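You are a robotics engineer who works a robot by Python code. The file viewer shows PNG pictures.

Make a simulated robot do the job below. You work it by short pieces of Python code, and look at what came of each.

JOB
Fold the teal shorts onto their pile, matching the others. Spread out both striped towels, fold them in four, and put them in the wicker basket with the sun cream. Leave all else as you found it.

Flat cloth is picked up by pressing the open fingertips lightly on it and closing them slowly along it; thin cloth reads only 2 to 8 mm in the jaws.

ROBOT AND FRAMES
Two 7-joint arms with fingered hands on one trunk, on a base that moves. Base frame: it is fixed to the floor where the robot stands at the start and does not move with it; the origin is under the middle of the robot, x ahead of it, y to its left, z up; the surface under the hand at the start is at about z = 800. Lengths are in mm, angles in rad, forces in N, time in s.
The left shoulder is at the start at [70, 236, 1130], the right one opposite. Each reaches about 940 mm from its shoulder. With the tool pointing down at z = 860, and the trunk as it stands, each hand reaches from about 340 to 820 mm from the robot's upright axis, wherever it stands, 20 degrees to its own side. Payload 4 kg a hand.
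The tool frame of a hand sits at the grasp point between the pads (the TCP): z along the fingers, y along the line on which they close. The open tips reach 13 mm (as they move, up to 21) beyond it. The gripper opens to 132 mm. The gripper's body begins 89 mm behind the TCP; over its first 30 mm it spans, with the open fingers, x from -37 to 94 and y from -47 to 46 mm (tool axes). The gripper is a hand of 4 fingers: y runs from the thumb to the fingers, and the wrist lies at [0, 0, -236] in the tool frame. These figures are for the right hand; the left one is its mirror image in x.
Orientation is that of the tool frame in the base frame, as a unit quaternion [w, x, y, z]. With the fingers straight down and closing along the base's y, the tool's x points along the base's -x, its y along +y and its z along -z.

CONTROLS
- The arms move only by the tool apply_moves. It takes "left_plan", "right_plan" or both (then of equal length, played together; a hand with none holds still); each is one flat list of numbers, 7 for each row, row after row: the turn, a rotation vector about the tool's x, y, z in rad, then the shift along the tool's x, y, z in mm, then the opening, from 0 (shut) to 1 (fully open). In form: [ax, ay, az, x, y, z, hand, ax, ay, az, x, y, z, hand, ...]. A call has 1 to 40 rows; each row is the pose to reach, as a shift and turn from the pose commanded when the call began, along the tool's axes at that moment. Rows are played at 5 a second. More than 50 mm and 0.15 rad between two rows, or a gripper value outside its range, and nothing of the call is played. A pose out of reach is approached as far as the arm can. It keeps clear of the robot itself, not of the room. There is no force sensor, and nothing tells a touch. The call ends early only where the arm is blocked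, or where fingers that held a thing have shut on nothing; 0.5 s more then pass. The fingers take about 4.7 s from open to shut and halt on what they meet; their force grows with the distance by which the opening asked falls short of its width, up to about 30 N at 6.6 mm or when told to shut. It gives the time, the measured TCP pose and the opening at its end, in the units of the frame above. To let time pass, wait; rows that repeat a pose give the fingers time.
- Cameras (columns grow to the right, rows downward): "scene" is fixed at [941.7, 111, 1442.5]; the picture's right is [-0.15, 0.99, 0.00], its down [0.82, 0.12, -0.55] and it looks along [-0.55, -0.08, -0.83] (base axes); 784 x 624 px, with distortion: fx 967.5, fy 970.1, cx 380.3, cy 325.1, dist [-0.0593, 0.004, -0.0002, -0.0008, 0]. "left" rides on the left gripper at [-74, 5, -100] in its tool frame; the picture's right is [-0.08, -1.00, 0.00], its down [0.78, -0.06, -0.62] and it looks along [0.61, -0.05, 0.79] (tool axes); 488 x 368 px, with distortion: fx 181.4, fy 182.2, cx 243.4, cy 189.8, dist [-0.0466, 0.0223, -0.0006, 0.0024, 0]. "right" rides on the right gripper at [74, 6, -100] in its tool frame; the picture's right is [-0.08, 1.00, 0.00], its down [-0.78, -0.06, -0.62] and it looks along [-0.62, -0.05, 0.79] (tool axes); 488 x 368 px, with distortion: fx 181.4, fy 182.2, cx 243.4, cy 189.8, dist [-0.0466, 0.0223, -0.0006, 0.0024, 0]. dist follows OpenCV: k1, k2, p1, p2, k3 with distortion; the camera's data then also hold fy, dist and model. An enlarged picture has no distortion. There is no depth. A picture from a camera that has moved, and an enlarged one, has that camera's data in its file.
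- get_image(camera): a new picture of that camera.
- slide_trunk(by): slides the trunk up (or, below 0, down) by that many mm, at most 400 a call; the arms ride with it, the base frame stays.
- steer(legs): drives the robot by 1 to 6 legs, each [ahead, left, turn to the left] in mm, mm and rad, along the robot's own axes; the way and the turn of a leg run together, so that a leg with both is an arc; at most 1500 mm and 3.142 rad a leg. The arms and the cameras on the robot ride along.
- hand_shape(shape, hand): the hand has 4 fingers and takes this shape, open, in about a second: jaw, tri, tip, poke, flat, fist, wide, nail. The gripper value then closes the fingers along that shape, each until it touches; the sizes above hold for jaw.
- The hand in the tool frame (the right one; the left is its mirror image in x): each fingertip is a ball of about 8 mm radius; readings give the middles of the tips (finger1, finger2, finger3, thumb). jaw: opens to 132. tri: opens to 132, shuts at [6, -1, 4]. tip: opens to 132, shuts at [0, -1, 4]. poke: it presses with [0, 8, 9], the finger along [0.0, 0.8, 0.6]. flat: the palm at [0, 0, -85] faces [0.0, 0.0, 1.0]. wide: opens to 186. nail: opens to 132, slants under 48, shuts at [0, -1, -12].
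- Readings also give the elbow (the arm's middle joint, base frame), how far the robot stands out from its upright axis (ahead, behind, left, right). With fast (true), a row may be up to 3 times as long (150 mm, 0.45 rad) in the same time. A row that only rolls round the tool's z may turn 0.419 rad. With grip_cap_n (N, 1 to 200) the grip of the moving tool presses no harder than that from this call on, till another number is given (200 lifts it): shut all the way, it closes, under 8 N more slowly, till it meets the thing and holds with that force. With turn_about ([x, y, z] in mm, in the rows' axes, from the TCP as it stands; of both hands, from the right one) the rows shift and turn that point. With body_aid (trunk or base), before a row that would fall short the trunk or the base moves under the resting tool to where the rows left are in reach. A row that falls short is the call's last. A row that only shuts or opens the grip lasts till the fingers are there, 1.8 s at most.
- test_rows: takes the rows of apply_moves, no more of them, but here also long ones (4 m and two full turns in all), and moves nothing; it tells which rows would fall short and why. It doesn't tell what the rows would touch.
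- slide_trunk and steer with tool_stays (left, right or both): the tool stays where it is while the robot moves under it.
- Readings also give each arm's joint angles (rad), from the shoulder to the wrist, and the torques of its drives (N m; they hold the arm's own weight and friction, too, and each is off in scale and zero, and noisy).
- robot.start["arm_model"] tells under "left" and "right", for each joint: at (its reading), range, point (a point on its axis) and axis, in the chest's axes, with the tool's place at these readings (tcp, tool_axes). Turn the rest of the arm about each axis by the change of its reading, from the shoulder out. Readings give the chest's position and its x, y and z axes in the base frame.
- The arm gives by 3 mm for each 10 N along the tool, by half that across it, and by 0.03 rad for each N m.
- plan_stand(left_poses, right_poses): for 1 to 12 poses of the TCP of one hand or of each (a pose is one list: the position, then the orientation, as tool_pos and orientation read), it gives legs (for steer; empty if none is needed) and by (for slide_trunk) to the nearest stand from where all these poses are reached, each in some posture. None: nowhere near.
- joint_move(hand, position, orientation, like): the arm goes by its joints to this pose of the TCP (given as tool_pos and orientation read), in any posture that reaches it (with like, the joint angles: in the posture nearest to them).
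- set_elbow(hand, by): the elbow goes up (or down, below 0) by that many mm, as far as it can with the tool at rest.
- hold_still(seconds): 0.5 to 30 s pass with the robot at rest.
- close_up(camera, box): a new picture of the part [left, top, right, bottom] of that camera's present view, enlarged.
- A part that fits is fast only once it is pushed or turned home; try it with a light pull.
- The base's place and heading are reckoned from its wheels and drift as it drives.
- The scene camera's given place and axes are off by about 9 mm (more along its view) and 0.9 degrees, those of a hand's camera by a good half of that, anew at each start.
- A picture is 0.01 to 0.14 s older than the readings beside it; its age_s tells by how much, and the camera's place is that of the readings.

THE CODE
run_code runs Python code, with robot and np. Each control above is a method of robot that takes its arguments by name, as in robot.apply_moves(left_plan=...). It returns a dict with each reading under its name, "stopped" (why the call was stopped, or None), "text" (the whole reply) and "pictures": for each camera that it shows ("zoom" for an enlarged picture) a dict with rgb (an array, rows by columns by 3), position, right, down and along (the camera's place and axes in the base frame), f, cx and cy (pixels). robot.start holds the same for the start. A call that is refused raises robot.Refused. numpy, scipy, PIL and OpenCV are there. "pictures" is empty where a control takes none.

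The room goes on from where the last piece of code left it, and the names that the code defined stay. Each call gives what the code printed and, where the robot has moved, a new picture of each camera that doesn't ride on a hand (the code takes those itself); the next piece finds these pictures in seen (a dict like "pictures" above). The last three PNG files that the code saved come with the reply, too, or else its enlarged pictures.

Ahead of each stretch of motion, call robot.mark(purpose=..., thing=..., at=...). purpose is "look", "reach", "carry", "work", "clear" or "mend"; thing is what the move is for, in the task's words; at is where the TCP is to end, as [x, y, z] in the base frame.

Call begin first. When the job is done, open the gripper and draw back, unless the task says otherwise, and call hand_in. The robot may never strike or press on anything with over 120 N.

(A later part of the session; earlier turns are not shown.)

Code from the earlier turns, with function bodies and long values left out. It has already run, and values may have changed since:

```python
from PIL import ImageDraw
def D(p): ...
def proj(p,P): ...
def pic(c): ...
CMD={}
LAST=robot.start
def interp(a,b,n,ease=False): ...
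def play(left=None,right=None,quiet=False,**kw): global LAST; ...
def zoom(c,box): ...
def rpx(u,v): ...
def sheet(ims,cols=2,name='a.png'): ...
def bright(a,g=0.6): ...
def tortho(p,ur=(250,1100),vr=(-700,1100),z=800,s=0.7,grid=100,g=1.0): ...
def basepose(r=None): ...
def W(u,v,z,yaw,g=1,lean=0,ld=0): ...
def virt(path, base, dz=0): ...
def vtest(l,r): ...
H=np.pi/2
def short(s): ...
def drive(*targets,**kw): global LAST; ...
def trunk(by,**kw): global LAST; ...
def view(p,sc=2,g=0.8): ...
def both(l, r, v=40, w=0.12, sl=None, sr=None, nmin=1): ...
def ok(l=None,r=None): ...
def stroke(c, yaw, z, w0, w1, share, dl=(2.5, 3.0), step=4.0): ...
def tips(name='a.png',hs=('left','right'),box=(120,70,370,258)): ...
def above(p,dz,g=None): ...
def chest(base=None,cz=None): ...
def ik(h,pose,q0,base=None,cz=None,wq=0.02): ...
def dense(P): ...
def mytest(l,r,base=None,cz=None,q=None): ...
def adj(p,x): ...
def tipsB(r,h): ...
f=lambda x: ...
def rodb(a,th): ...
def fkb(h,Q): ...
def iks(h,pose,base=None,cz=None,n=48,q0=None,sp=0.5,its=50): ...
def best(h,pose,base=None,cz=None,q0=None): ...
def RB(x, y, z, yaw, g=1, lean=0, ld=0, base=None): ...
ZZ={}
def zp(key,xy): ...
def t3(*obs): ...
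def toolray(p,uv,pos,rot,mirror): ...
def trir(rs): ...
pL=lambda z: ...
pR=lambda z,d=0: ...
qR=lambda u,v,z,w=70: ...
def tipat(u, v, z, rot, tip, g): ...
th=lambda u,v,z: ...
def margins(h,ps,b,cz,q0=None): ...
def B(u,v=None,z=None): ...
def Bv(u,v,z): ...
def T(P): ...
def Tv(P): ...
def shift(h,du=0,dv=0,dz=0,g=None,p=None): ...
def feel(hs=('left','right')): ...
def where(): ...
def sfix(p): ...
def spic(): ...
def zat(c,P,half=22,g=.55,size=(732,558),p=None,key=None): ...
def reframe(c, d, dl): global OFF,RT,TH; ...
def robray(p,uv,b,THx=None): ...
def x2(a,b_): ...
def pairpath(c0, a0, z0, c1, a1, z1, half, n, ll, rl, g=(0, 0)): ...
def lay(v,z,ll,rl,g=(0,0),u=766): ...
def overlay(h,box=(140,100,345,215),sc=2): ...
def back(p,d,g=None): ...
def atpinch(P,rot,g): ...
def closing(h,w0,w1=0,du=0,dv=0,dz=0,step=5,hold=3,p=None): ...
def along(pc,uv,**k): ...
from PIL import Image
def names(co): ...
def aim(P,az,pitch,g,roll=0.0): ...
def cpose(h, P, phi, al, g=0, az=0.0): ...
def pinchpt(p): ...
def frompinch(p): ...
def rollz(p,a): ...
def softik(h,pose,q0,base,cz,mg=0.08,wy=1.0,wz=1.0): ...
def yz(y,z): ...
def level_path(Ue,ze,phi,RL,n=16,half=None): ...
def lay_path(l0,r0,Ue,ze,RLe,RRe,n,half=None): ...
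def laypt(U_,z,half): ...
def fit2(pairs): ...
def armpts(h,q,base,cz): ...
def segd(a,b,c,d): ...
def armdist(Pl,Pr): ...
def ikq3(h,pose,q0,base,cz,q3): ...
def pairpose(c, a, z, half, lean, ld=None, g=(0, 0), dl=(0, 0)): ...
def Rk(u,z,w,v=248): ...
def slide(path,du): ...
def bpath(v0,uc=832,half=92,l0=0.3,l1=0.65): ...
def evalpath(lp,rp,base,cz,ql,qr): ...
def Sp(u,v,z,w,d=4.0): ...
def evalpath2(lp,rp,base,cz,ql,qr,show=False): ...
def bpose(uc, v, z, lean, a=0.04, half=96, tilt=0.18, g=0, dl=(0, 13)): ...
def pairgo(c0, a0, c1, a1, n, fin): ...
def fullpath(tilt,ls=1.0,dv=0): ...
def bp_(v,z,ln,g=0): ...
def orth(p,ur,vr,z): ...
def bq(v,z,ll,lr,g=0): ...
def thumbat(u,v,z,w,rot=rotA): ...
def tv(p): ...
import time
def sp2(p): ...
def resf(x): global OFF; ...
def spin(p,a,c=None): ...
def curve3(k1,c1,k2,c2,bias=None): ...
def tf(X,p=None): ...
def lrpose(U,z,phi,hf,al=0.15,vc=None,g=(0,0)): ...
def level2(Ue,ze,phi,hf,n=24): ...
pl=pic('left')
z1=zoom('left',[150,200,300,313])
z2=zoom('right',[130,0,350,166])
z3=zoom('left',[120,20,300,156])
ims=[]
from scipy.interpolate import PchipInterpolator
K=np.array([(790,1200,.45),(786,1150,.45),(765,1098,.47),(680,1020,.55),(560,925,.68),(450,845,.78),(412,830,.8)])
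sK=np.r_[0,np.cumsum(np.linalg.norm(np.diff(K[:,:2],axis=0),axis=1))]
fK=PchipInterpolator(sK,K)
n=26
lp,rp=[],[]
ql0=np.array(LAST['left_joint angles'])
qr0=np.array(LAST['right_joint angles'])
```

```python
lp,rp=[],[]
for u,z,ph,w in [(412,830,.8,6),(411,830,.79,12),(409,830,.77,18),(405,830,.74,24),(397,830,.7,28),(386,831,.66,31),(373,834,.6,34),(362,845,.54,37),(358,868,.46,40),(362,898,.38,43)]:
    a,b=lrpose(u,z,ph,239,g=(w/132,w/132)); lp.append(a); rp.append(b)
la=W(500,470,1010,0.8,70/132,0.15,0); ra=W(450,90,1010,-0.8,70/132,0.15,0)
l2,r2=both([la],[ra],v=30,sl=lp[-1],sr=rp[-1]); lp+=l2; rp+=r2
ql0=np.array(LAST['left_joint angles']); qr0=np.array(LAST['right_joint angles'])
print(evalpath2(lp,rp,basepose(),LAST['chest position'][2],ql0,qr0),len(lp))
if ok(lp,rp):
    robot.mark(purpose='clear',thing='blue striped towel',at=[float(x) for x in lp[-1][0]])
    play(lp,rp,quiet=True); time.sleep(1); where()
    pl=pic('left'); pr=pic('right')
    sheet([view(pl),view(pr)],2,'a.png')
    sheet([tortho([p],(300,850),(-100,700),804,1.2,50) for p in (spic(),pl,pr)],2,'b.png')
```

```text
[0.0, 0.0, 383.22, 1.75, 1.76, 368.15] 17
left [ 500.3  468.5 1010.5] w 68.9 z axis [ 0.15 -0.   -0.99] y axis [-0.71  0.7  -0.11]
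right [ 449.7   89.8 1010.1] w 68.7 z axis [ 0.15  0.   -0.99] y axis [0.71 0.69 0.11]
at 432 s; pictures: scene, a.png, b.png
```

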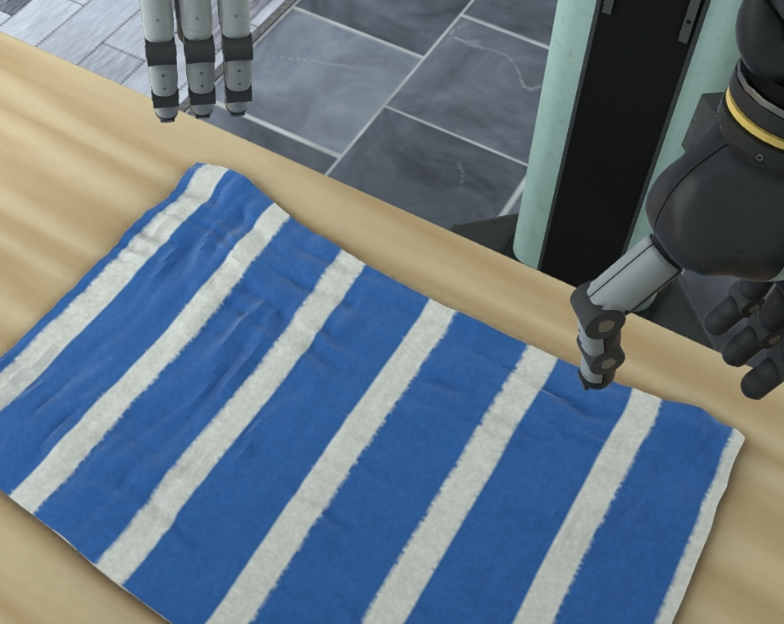

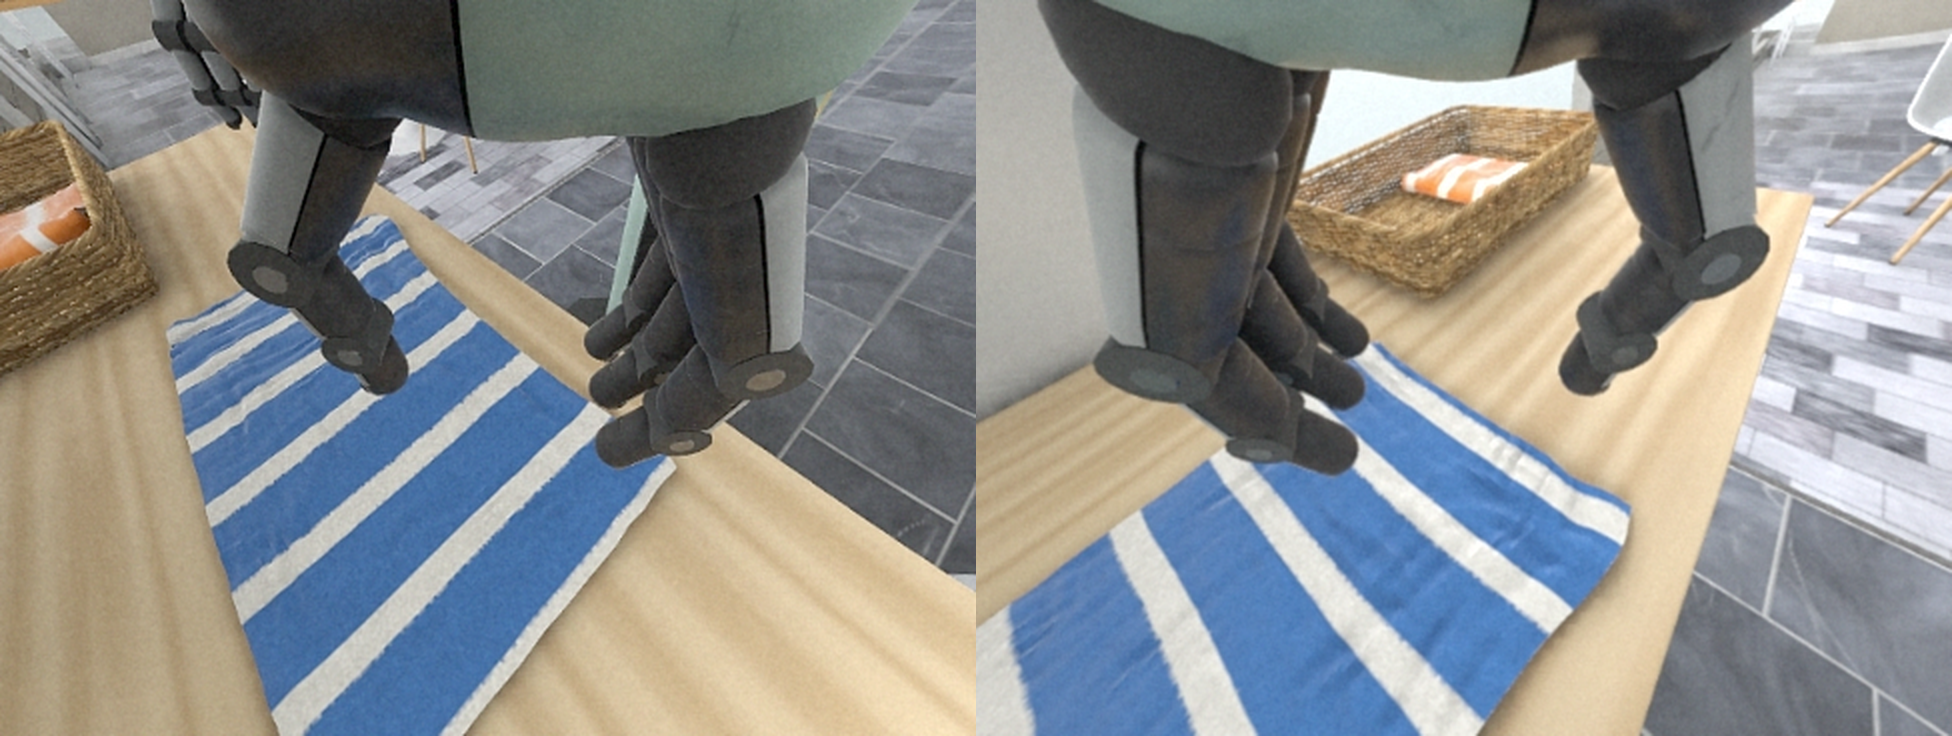

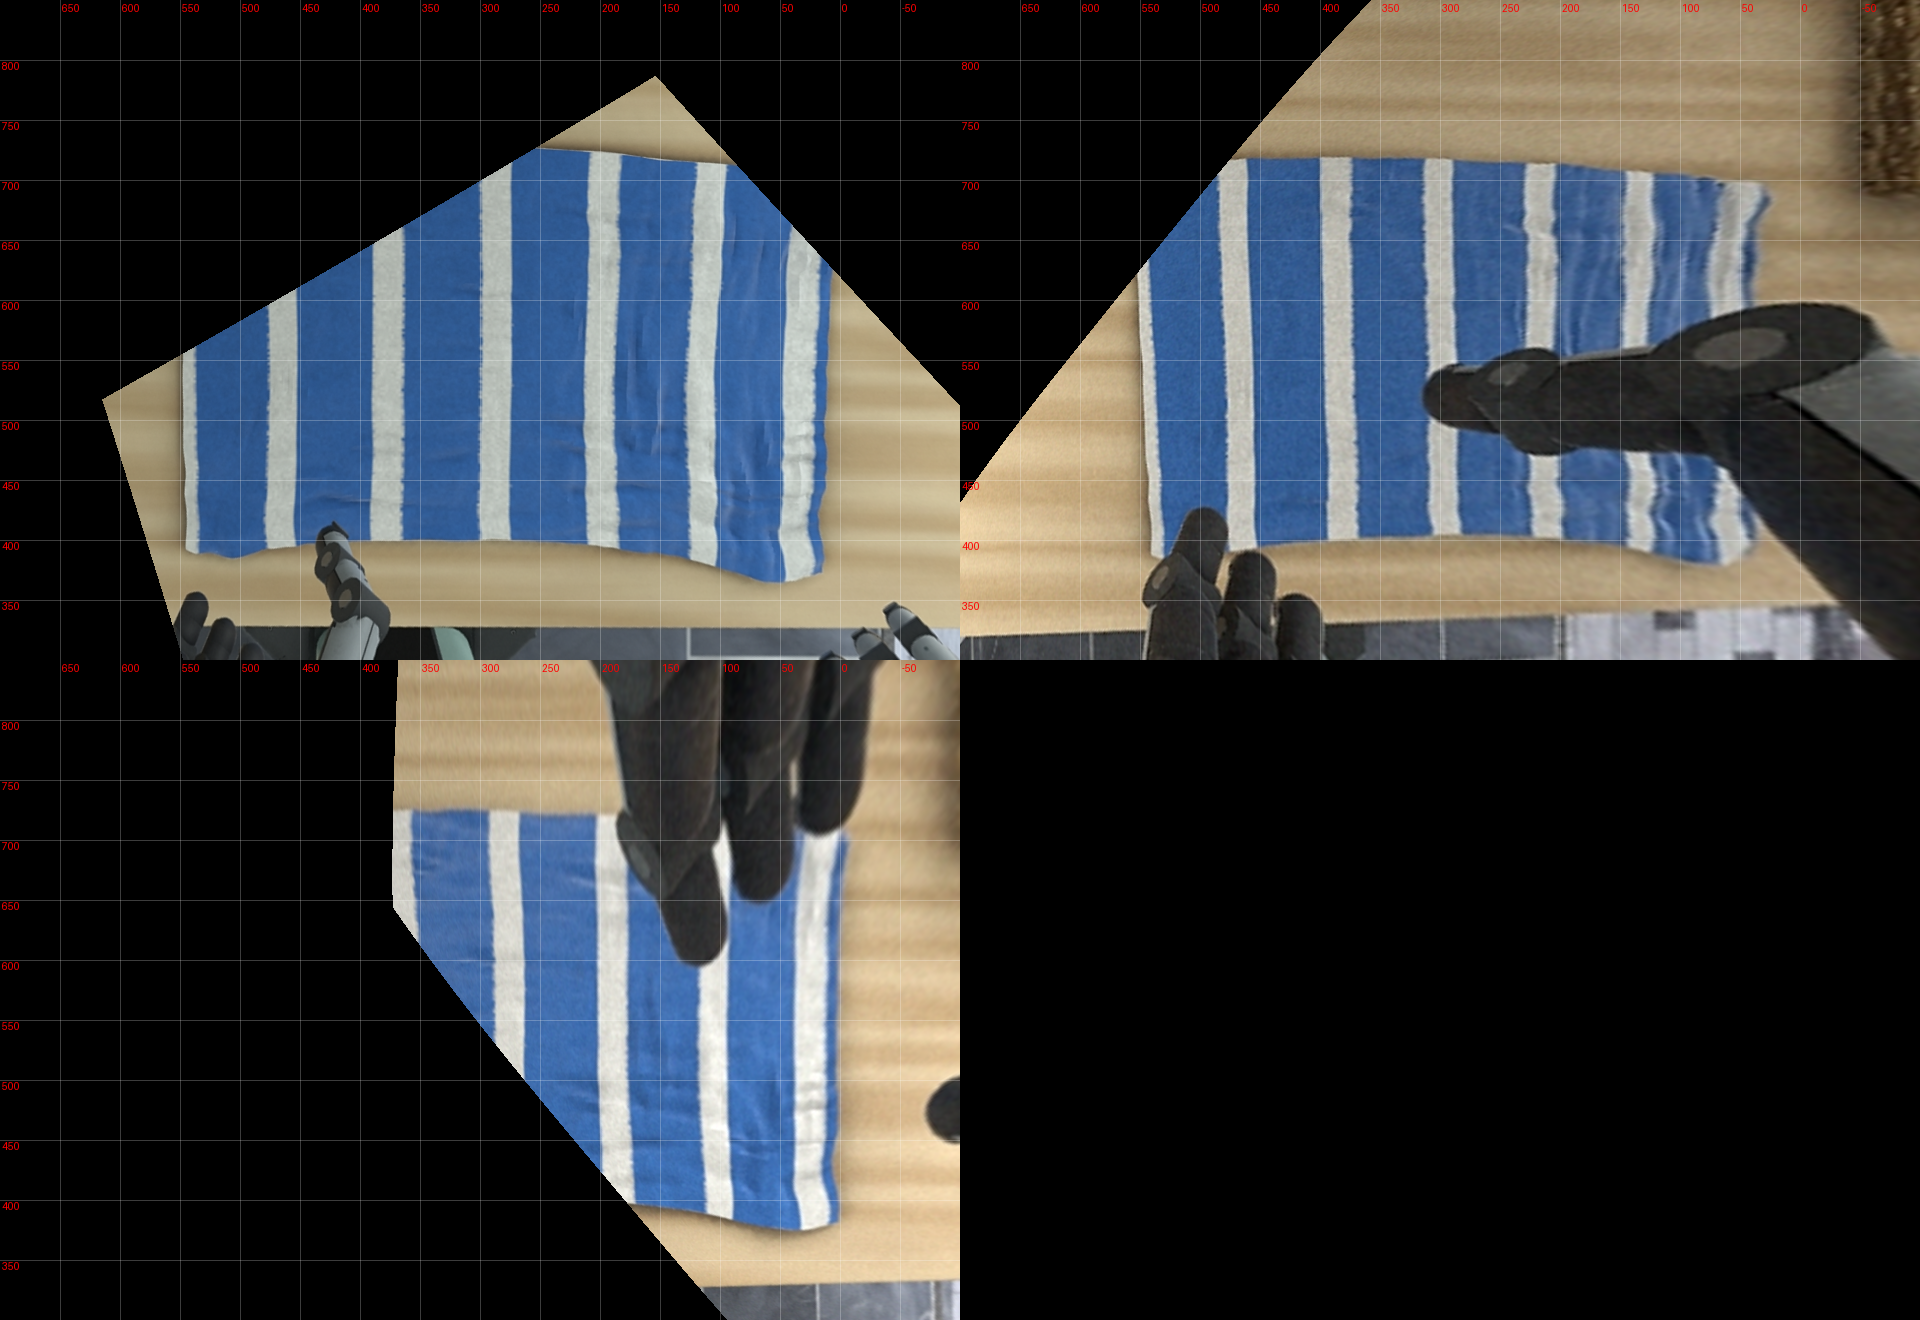

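```python
b1=np.array([76,314,-0.08]); cz1=1290; dz=cz1-LAST['chest position'][2]
tl=W(659,283,852,0,64/132,0.035,H); tr=W(467,274,852,0,64/132,0.035,H)
vl=virt([tl],b1,dz)[0]; vr=virt([tr],b1,dz)[0]
print(np.round(T(vl[0])),np.round(T(vr[0])))
n=12
lp=interp(CMD['left'],vl,n,True); rp=interp(CMD['right'],vr,n,True)
ql0=np.array(LAST['left_joint angles']); qr0=np.array(LAST['right_joint angles'])
print(evalpath2(lp,rp,basepose(),LAST['chest position'][2],ql0,qr0,show=True)); print(ok(lp,rp))
```

```text
[ 569.  287. 1010.] [ 378.  262. 1010.]
     [  0.     0.   367.29   1.81   2.01 459.72] [ 1.47  0.68 -1.85  1.81 -1.19 -0.28 -1.29] [ 1.43  0.7  -1.83  2.01 -1.25 -0.38  2.03]
     [  0.     0.   346.26   1.77   2.01 453.41] [ 1.47  0.64 -1.85  1.77 -1.19 -0.26 -1.32] [ 1.43  0.67 -1.83  2.01 -1.25 -0.37  2.  ]
     [  0.     0.   321.49   1.73   2.01 446.11] [ 1.48  0.59 -1.85  1.73 -1.2  -0.23 -1.37] [ 1.43  0.64 -1.83  2.01 -1.26 -0.36  1.97]
     [  0.     0.   294.52   1.68   2.01 438.25] [ 1.48  0.53 -1.85  1.68 -1.21 -0.2  -1.43] [ 1.43  0.6  -1.83  2.01 -1.26 -0.35  1.92]
     [  0.     0.   267.09   1.62   2.   430.27] [ 1.49  0.47 -1.86  1.62 -1.22 -0.16 -1.49] [ 1.43  0.55 -1.84  2.   -1.27 -0.33  1.88]
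     [  0.     0.   241.12   1.55   1.99 422.54] [ 1.49  0.4  -1.86  1.55 -1.22 -0.13 -1.56] [ 1.43  0.5  -1.84  1.99 -1.27 -0.32  1.83]
     [  0.     0.   215.69   1.47   1.98 415.38] [ 1.5   0.33 -1.87  1.47 -1.23 -0.09 -1.63] [ 1.43  0.45 -1.84  1.98 -1.28 -0.3   1.78]
     [  0.     0.   193.04   1.39   1.97 409.04] [ 1.5   0.26 -1.88  1.39 -1.23 -0.05 -1.71] [ 1.43  0.4  -1.84  1.97 -1.28 -0.28  1.72]
     [  0.     0.   177.06   1.31   1.95 403.68] [ 1.51  0.19 -1.89  1.31 -1.24 -0.   -1.78] [ 1.43  0.35 -1.84  1.95 -1.29 -0.26  1.67]
     [  0.     0.   166.69   1.23   1.93 399.39] [ 1.51  0.13 -1.91  1.23 -1.24  0.03 -1.85] [ 1.44  0.31 -1.84  1.93 -1.29 -0.24  1.63]
     [  0.     0.   157.23   1.16   1.91 396.17] [ 1.51  0.07 -1.92  1.16 -1.24  0.07 -1.92] [ 1.44  0.27 -1.84  1.91 -1.29 -0.23  1.59]
     [  0.     0.   149.35   1.1    1.9  393.98] [ 1.51  0.03 -1.94  1.1  -1.25  0.1  -1.96] [ 1.44  0.25 -1.84  1.9  -1.29 -0.22  1.56]
[0.0, 0.0, 149.35, 1.1, 1.9, 393.98]
True
at 432 s; pictures: scene
```

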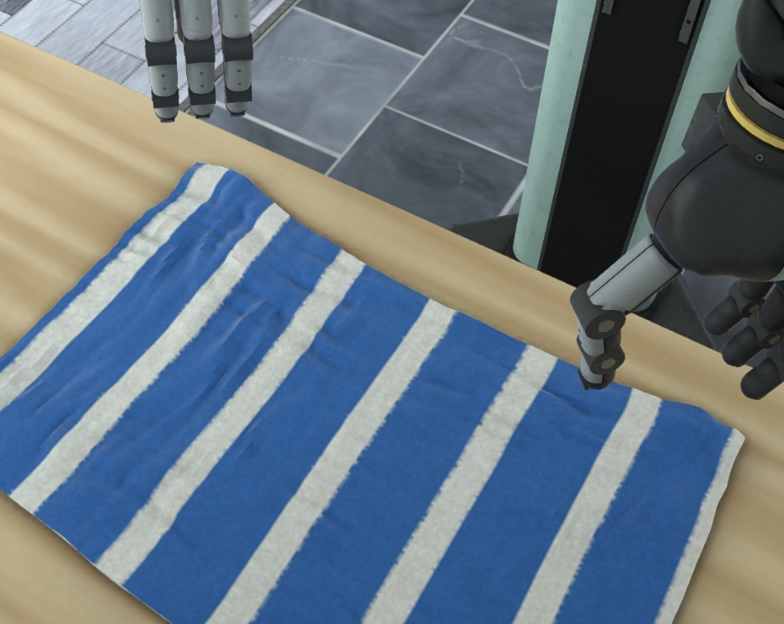

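```python
robot.mark(purpose='reach',thing='blue striped towel, middle line for the first fold',at=[float(x) for x in B(659,283,809)])
play(lp,rp,quiet=True)
drive(tuple(b1)); trunk(dz); where()
pl=pic('left'); pr=pic('right')
sheet([view(pl),view(pr)],2,'a.png')
sheet([tortho([p],(350,780),(100,460),804,2,20) for p in (pl,pr)],2,'b.png')
```

```text
base [ 74.413 311.335  -0.079] stopped None
chest [168.6, 297.5, 1289.2] None
left [657.8 283.9 852.4] w 64.3 z axis [ 0.    0.04 -1.  ] y axis [-0.    1.    0.04]
right [465.6 275.5 852.7] w 64.3 z axis [ 0.    0.03 -1.  ] y axis [0.   1.   0.03]
at 440 s; pictures: scene, a.png, b.png
```

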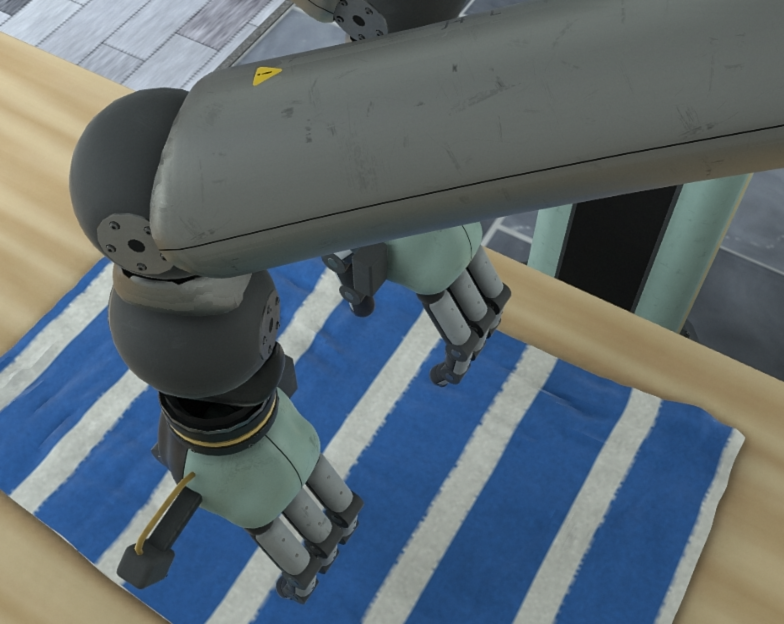

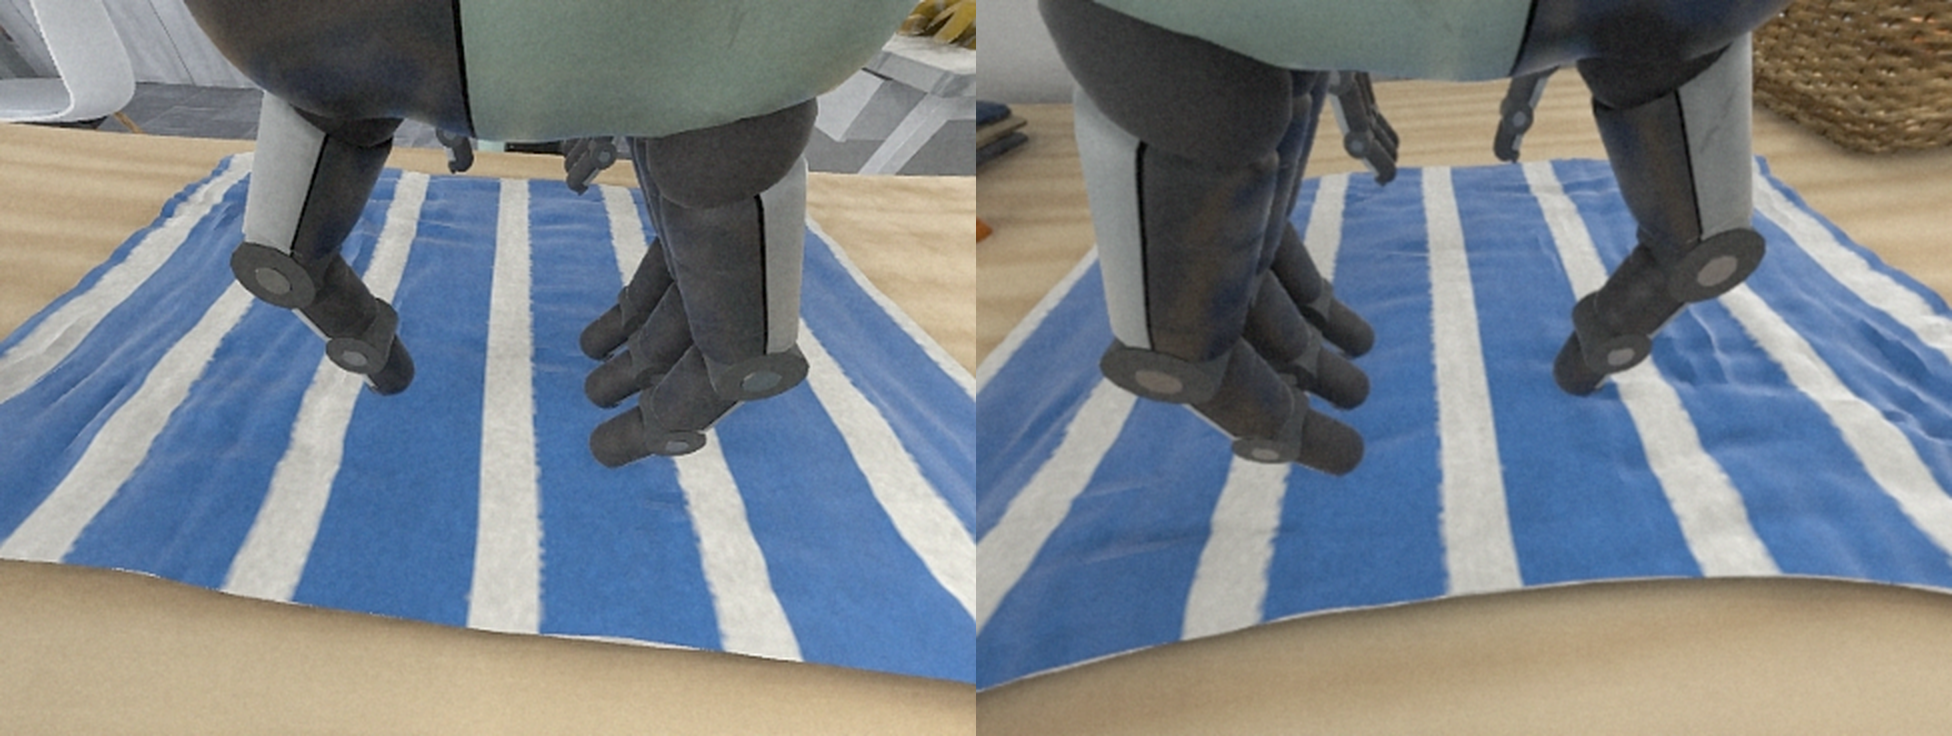

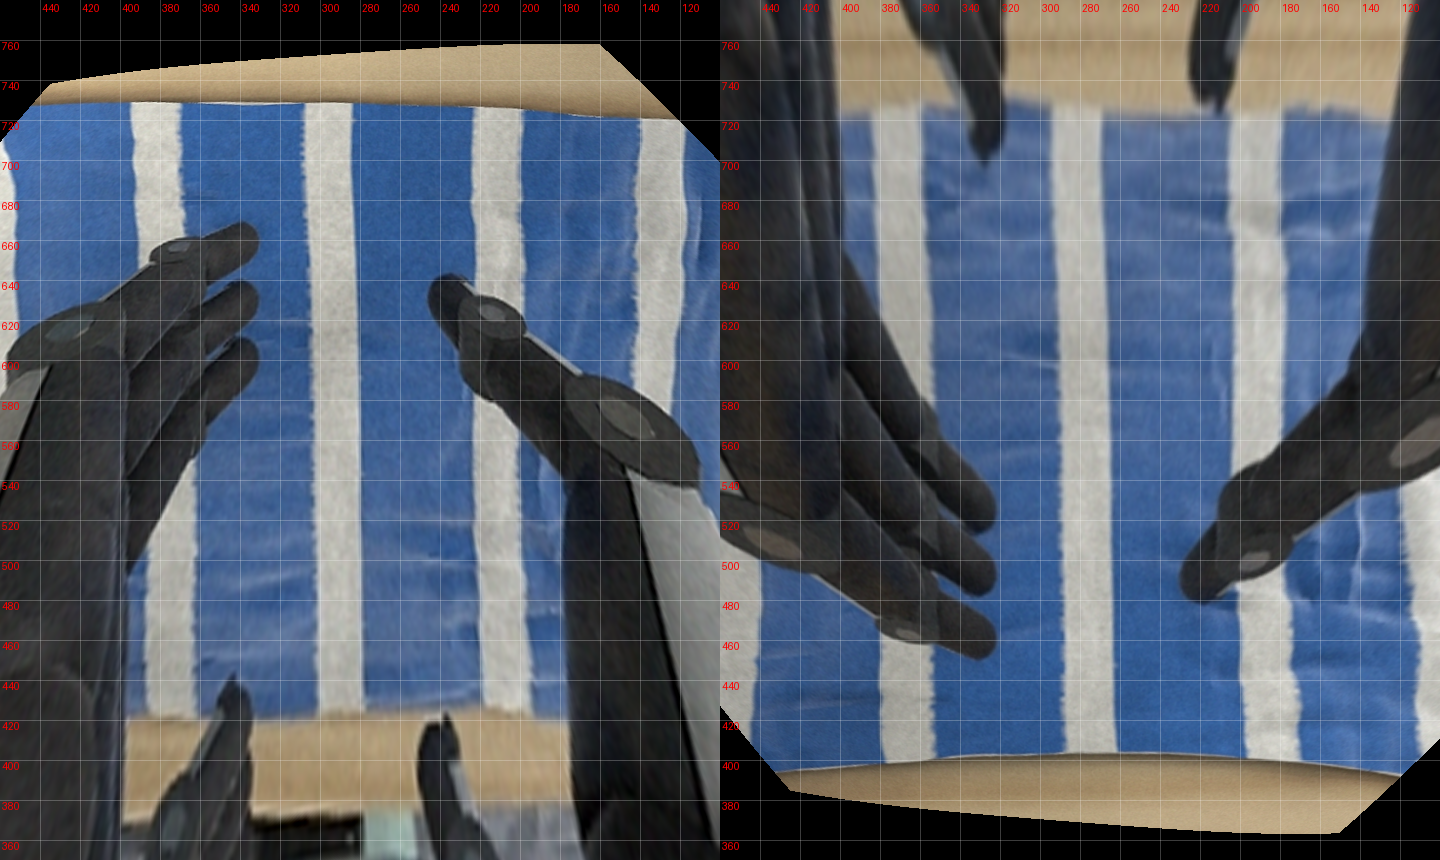

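```python
sl_=stroke((663,283),0,809,64,0,0.5); sr_=stroke((468,269),0,811,64,0,0.5)
l1,r1=both([above(sl_[0],10),sl_[0]],[above(sr_[0],10),sr_[0]],v=14,nmin=3)
k=8
play(l1+sl_[1:k+1],r1+sr_[1:k+1],quiet=True,grip_cap_n=14); feel()
sheet([view(pic('left')),view(pic('right'))],2,'a.png')
```

```text
left at [663. 283. 809.] err [ 1.1 -0.4  3.1] w 27.9 tips z [4.5 4.  3.4 1. ] y [ 21.3  20.7  22.3 -16.6] tq56 [0.56, 0.16]
  right at [468. 269. 811.] err [ 0.7 -0.7  1.7] w 28.7 tips z [4.5 3.2 4.1 1.3] y [ 21.1  20.8  20.9 -16.8] tq56 [0.3, -0.03]
at 444 s; pictures: scene, a.png
```

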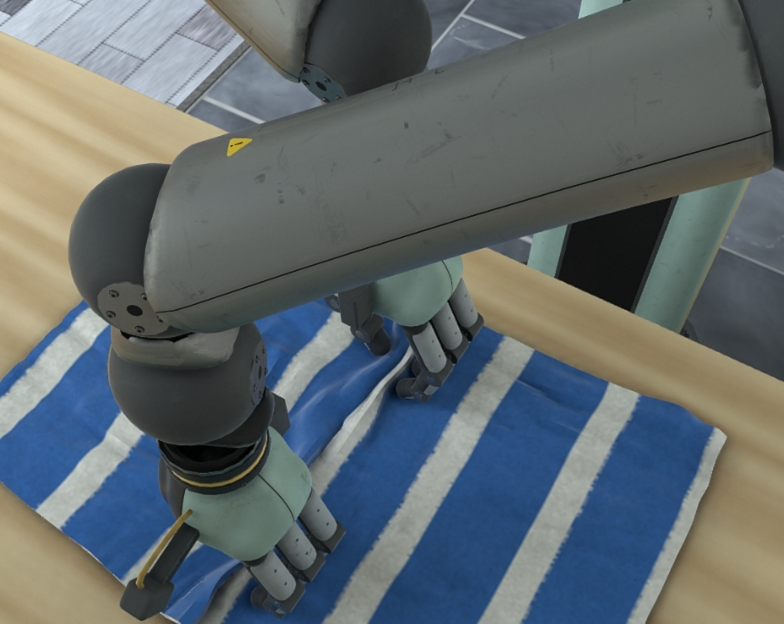

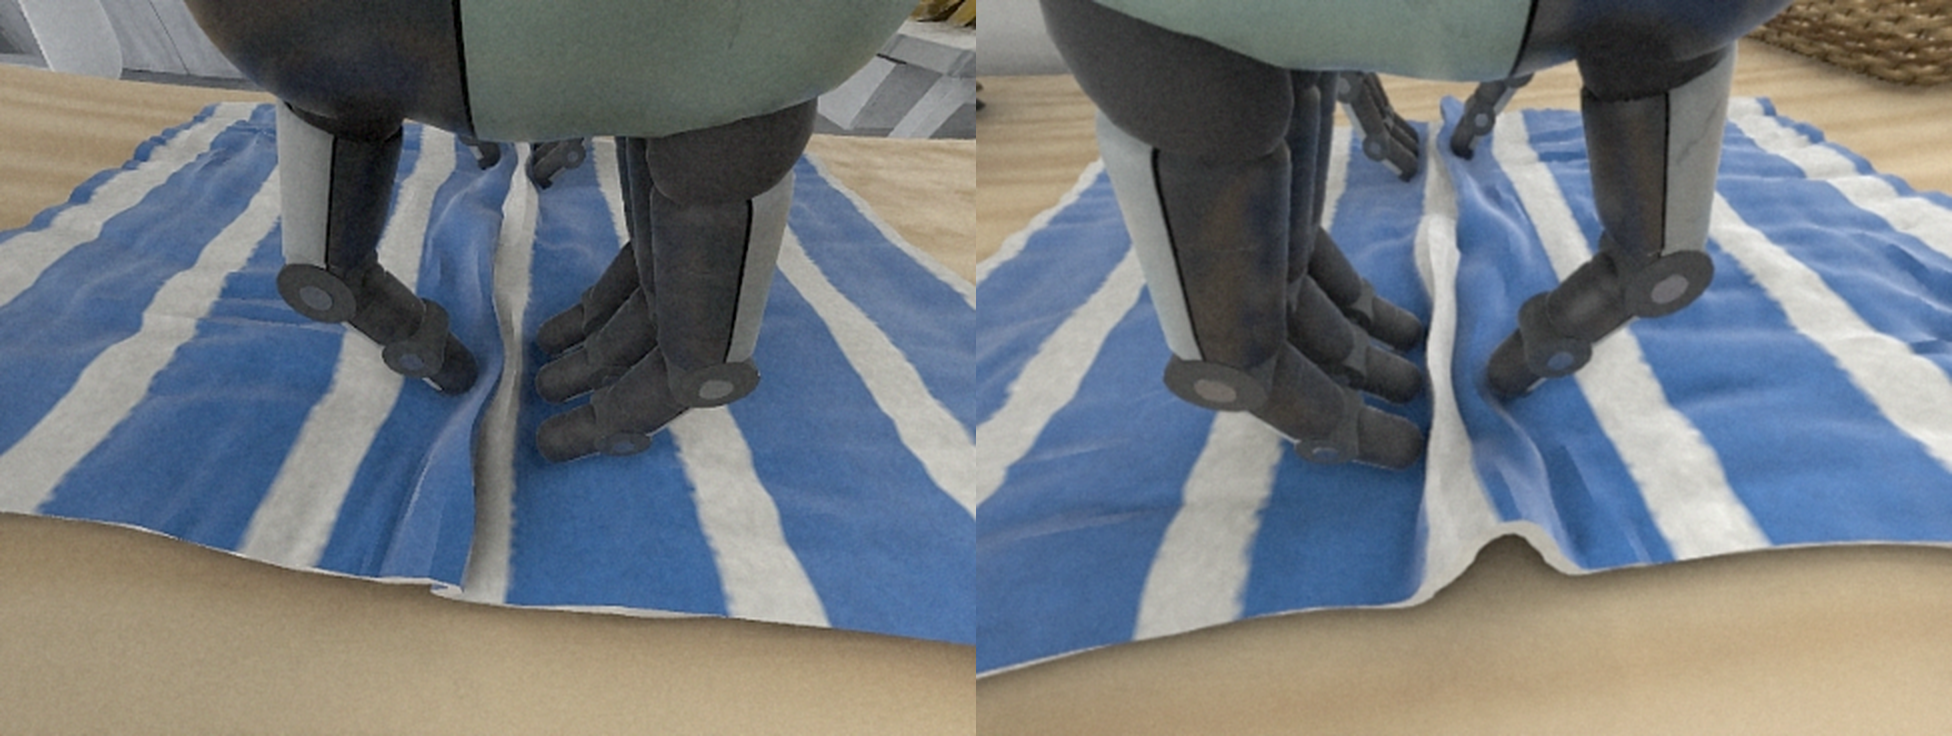

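```python
play(sl_[k+1:]+[sl_[-1]]*3,sr_[k+1:]+[sr_[-1]]*3,quiet=True); feel()
z1=zoom('left',[160,50,330,230]); z2=zoom('right',[150,60,320,240])
sheet([Image.fromarray(bright(z['rgb'],.6)).rotate(180).resize((850,900),Image.LANCZOS) for z in (z1,z2)],2,'a.png')
```

```text
left at [663. 283. 809.] err [ 0.7 -0.1  2.8] w 12.8 tips z [3.  4.3 3.1 0.3] y [ 9.8 14.1 12.6 -8.2] tq56 [0.35, 0.09]
  right at [468. 269. 811.] err [0.7 0.5 1.6] w 11.1 tips z [3.3 5.1 4.3 1.2] y [ 9.9 15.5 10.7 -7. ] tq56 [0.09, 0.16]
at 446 s; pictures: scene, a.png
```

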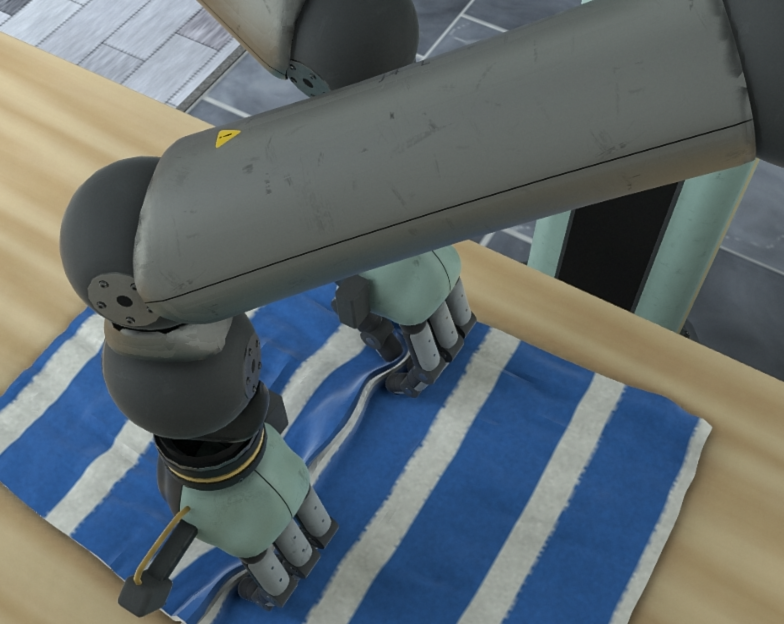

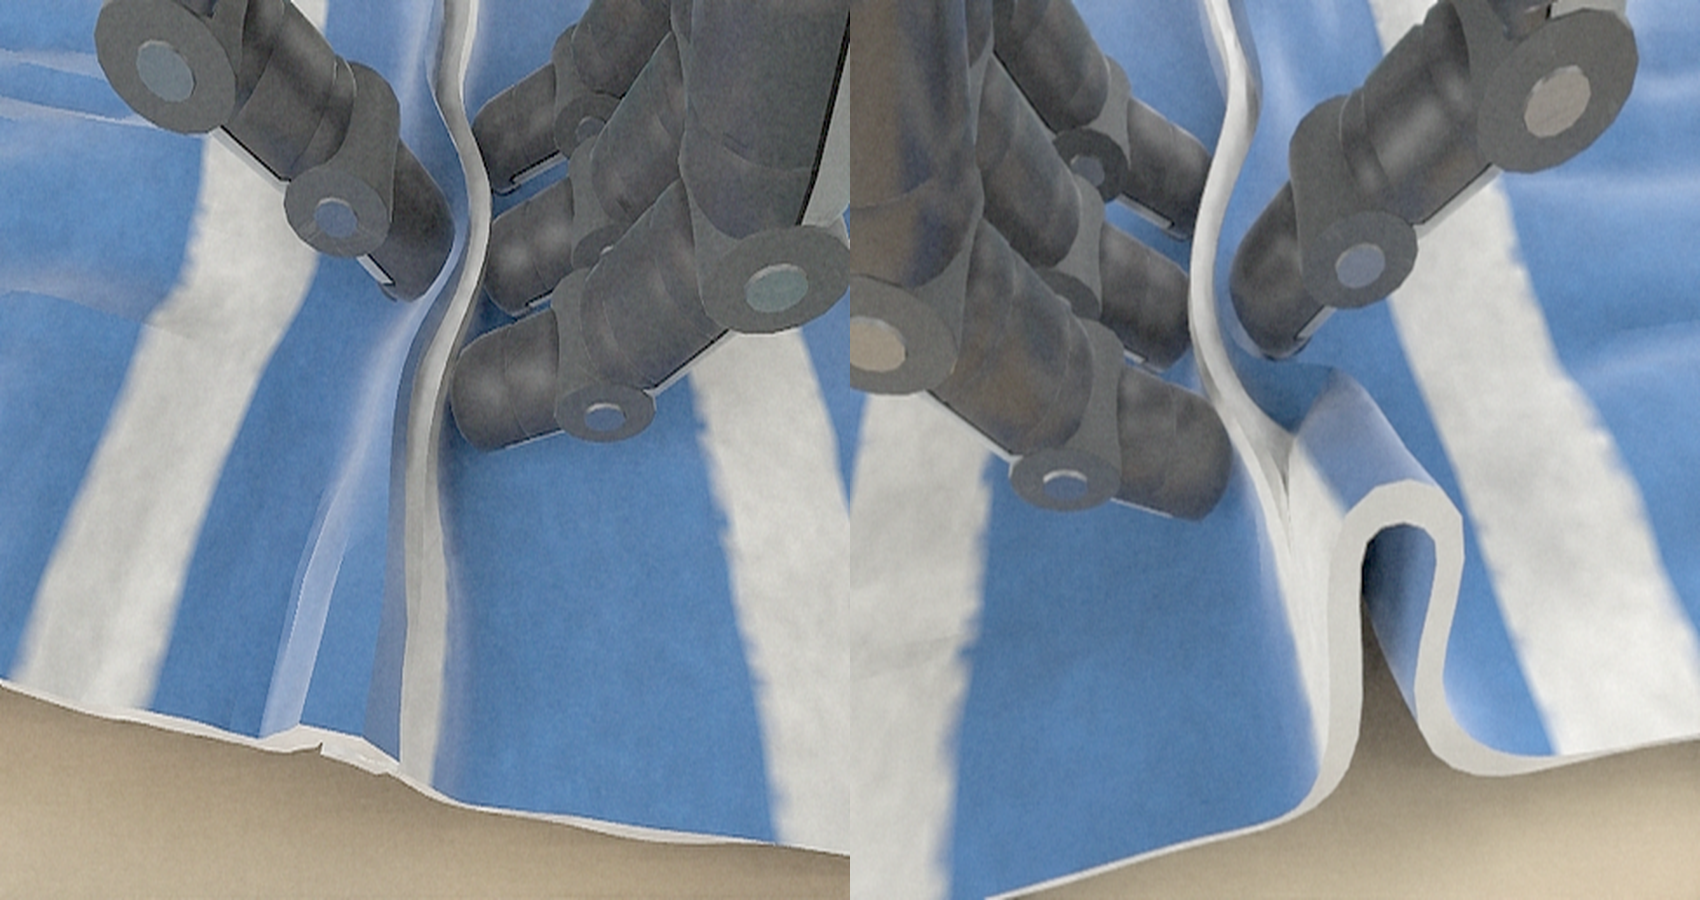

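```python
l0,r0=CMD['left'],CMD['right']
lp,rp=[],[]
for dz_ in (6,16,32,55,82,110,138,166,192,215):
    lp.append(above(l0,dz_)); rp.append(above(r0,dz_))
sv=dict(CMD); CMD['left'],CMD['right']=above(l0,240),above(r0,240)
fin=pairpose((750,285),H,1075,102,0.3)
l2,r2=pairgo(None,None,None,None,15,fin); CMD.update(sv)
# blend the end of the lift into the swing
lp+=[above(l0,234)]+l2; rp+=[above(r0,234)]+r2
ql0=np.array(LAST['left_joint angles']); qr0=np.array(LAST['right_joint angles'])
print(evalpath2(lp,rp,basepose(),LAST['chest position'][2],ql0,qr0)); print(short(vtest(lp,rp)))
```

```text
[0.0, 0.0, 147.06, 0.94, 1.33, 398.6]
OK
at 446 s; pictures: scene
```

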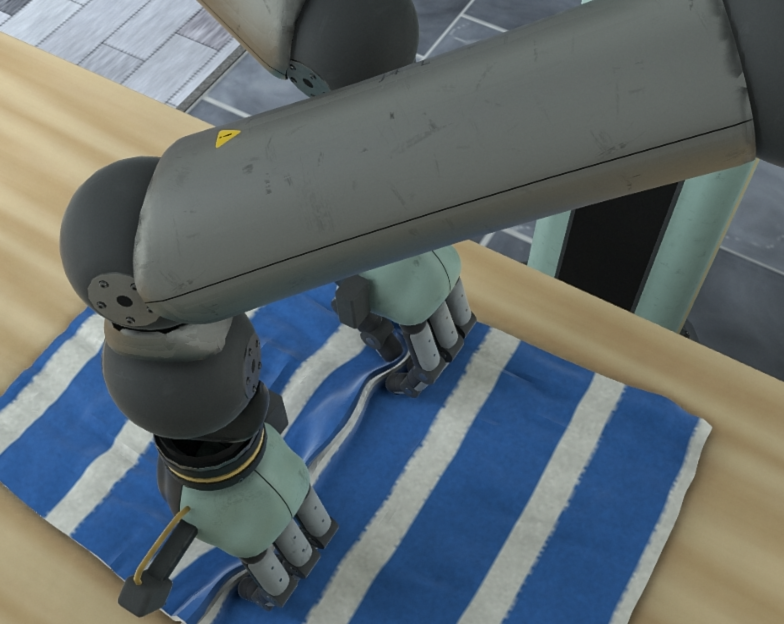

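```python
lp,rp=[],[]
for dz_ in (6,16,32,55,82,112,142,172,202,230,252):
    lp.append(above(l0,dz_)); rp.append(above(r0,dz_))
sv=dict(CMD); CMD['left'],CMD['right']=above(l0,268),above(r0,268)
fin=pairpose((750,285),H,1082,102,0.3)
l2,r2=pairgo(None,None,None,None,15,fin); CMD.update(sv)
lp+=[above(l0,265)]+l2; rp+=[above(r0,265)]+r2
if ok(lp,rp):
    robot.mark(purpose='work',thing='blue striped towel, first fold',at=[float(x) for x in fin[0][0]])
    play(lp,rp,quiet=True); time.sleep(3); where()
    sheet([view(pic('left')),view(pic('right'))],2,'a.png')
```

```text
left [ 751.   387.4 1081.1] w 5.8 z axis [ 0.3  -0.   -0.95] y axis [-0.95  0.   -0.3 ]
right [ 751.   181.9 1080.9] w 7.1 z axis [ 0.29 -0.01 -0.96] y axis [-0.96  0.   -0.29]
at 455 s; pictures: scene, a.png
```

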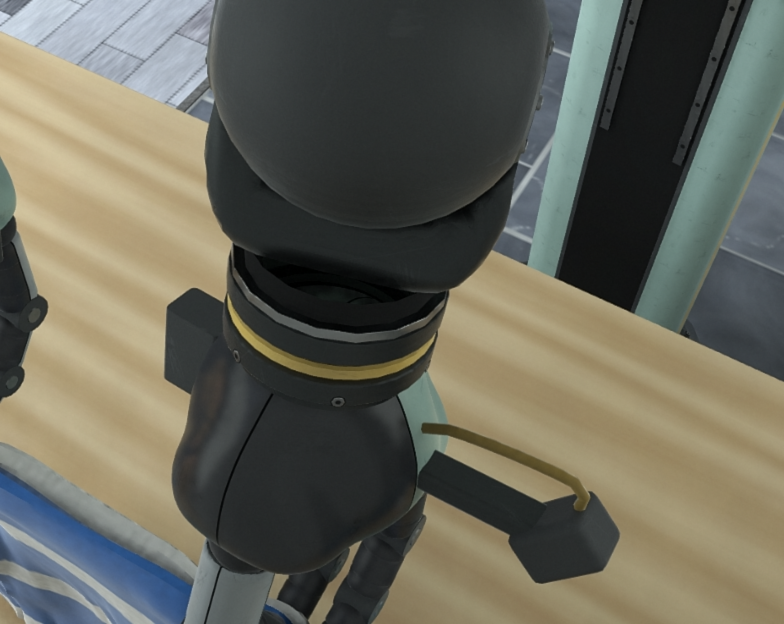

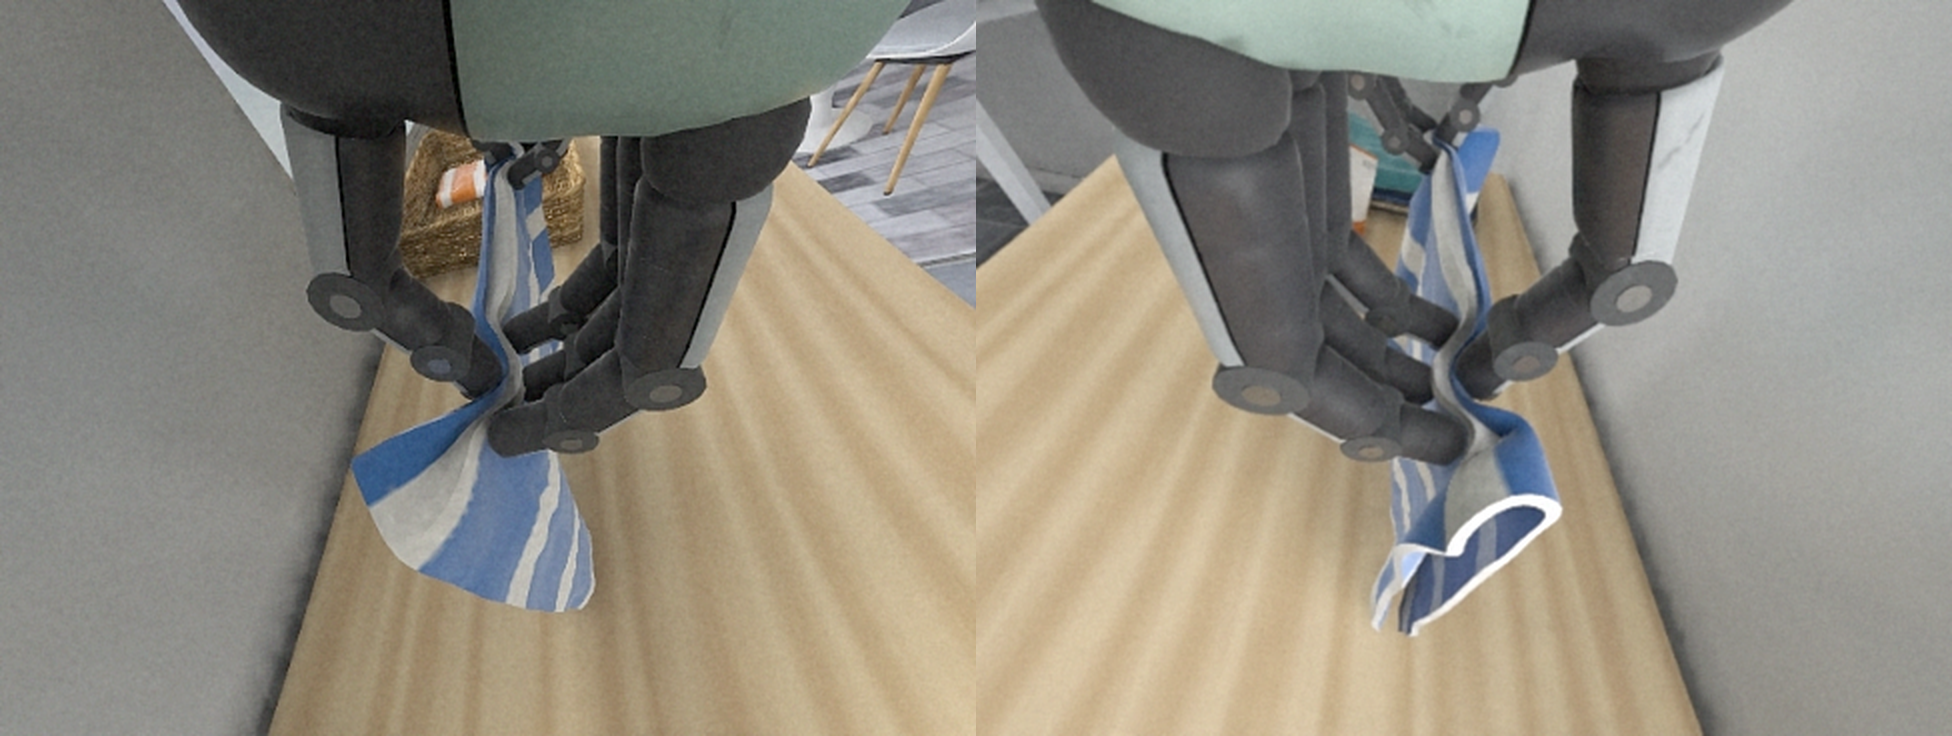

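```python
z1=zoom('left',[165,50,335,230]); z2=zoom('right',[160,40,330,220])
ZZ['a']=(z1,True,(850,900)); ZZ['b']=(z2,True,(850,900))
sheet([Image.fromarray(bright(z['rgb'],.7)).rotate(180).resize((850,900),Image.LANCZOS) for z in (z1,z2)],2,'a.png')
zs=sfix(zoom('scene',[0,400,280,624])); Image.fromarray(bright(zs['rgb'],.7)).save('b.png')
```

```text
at 455 s; pictures: a.png, b.png
```

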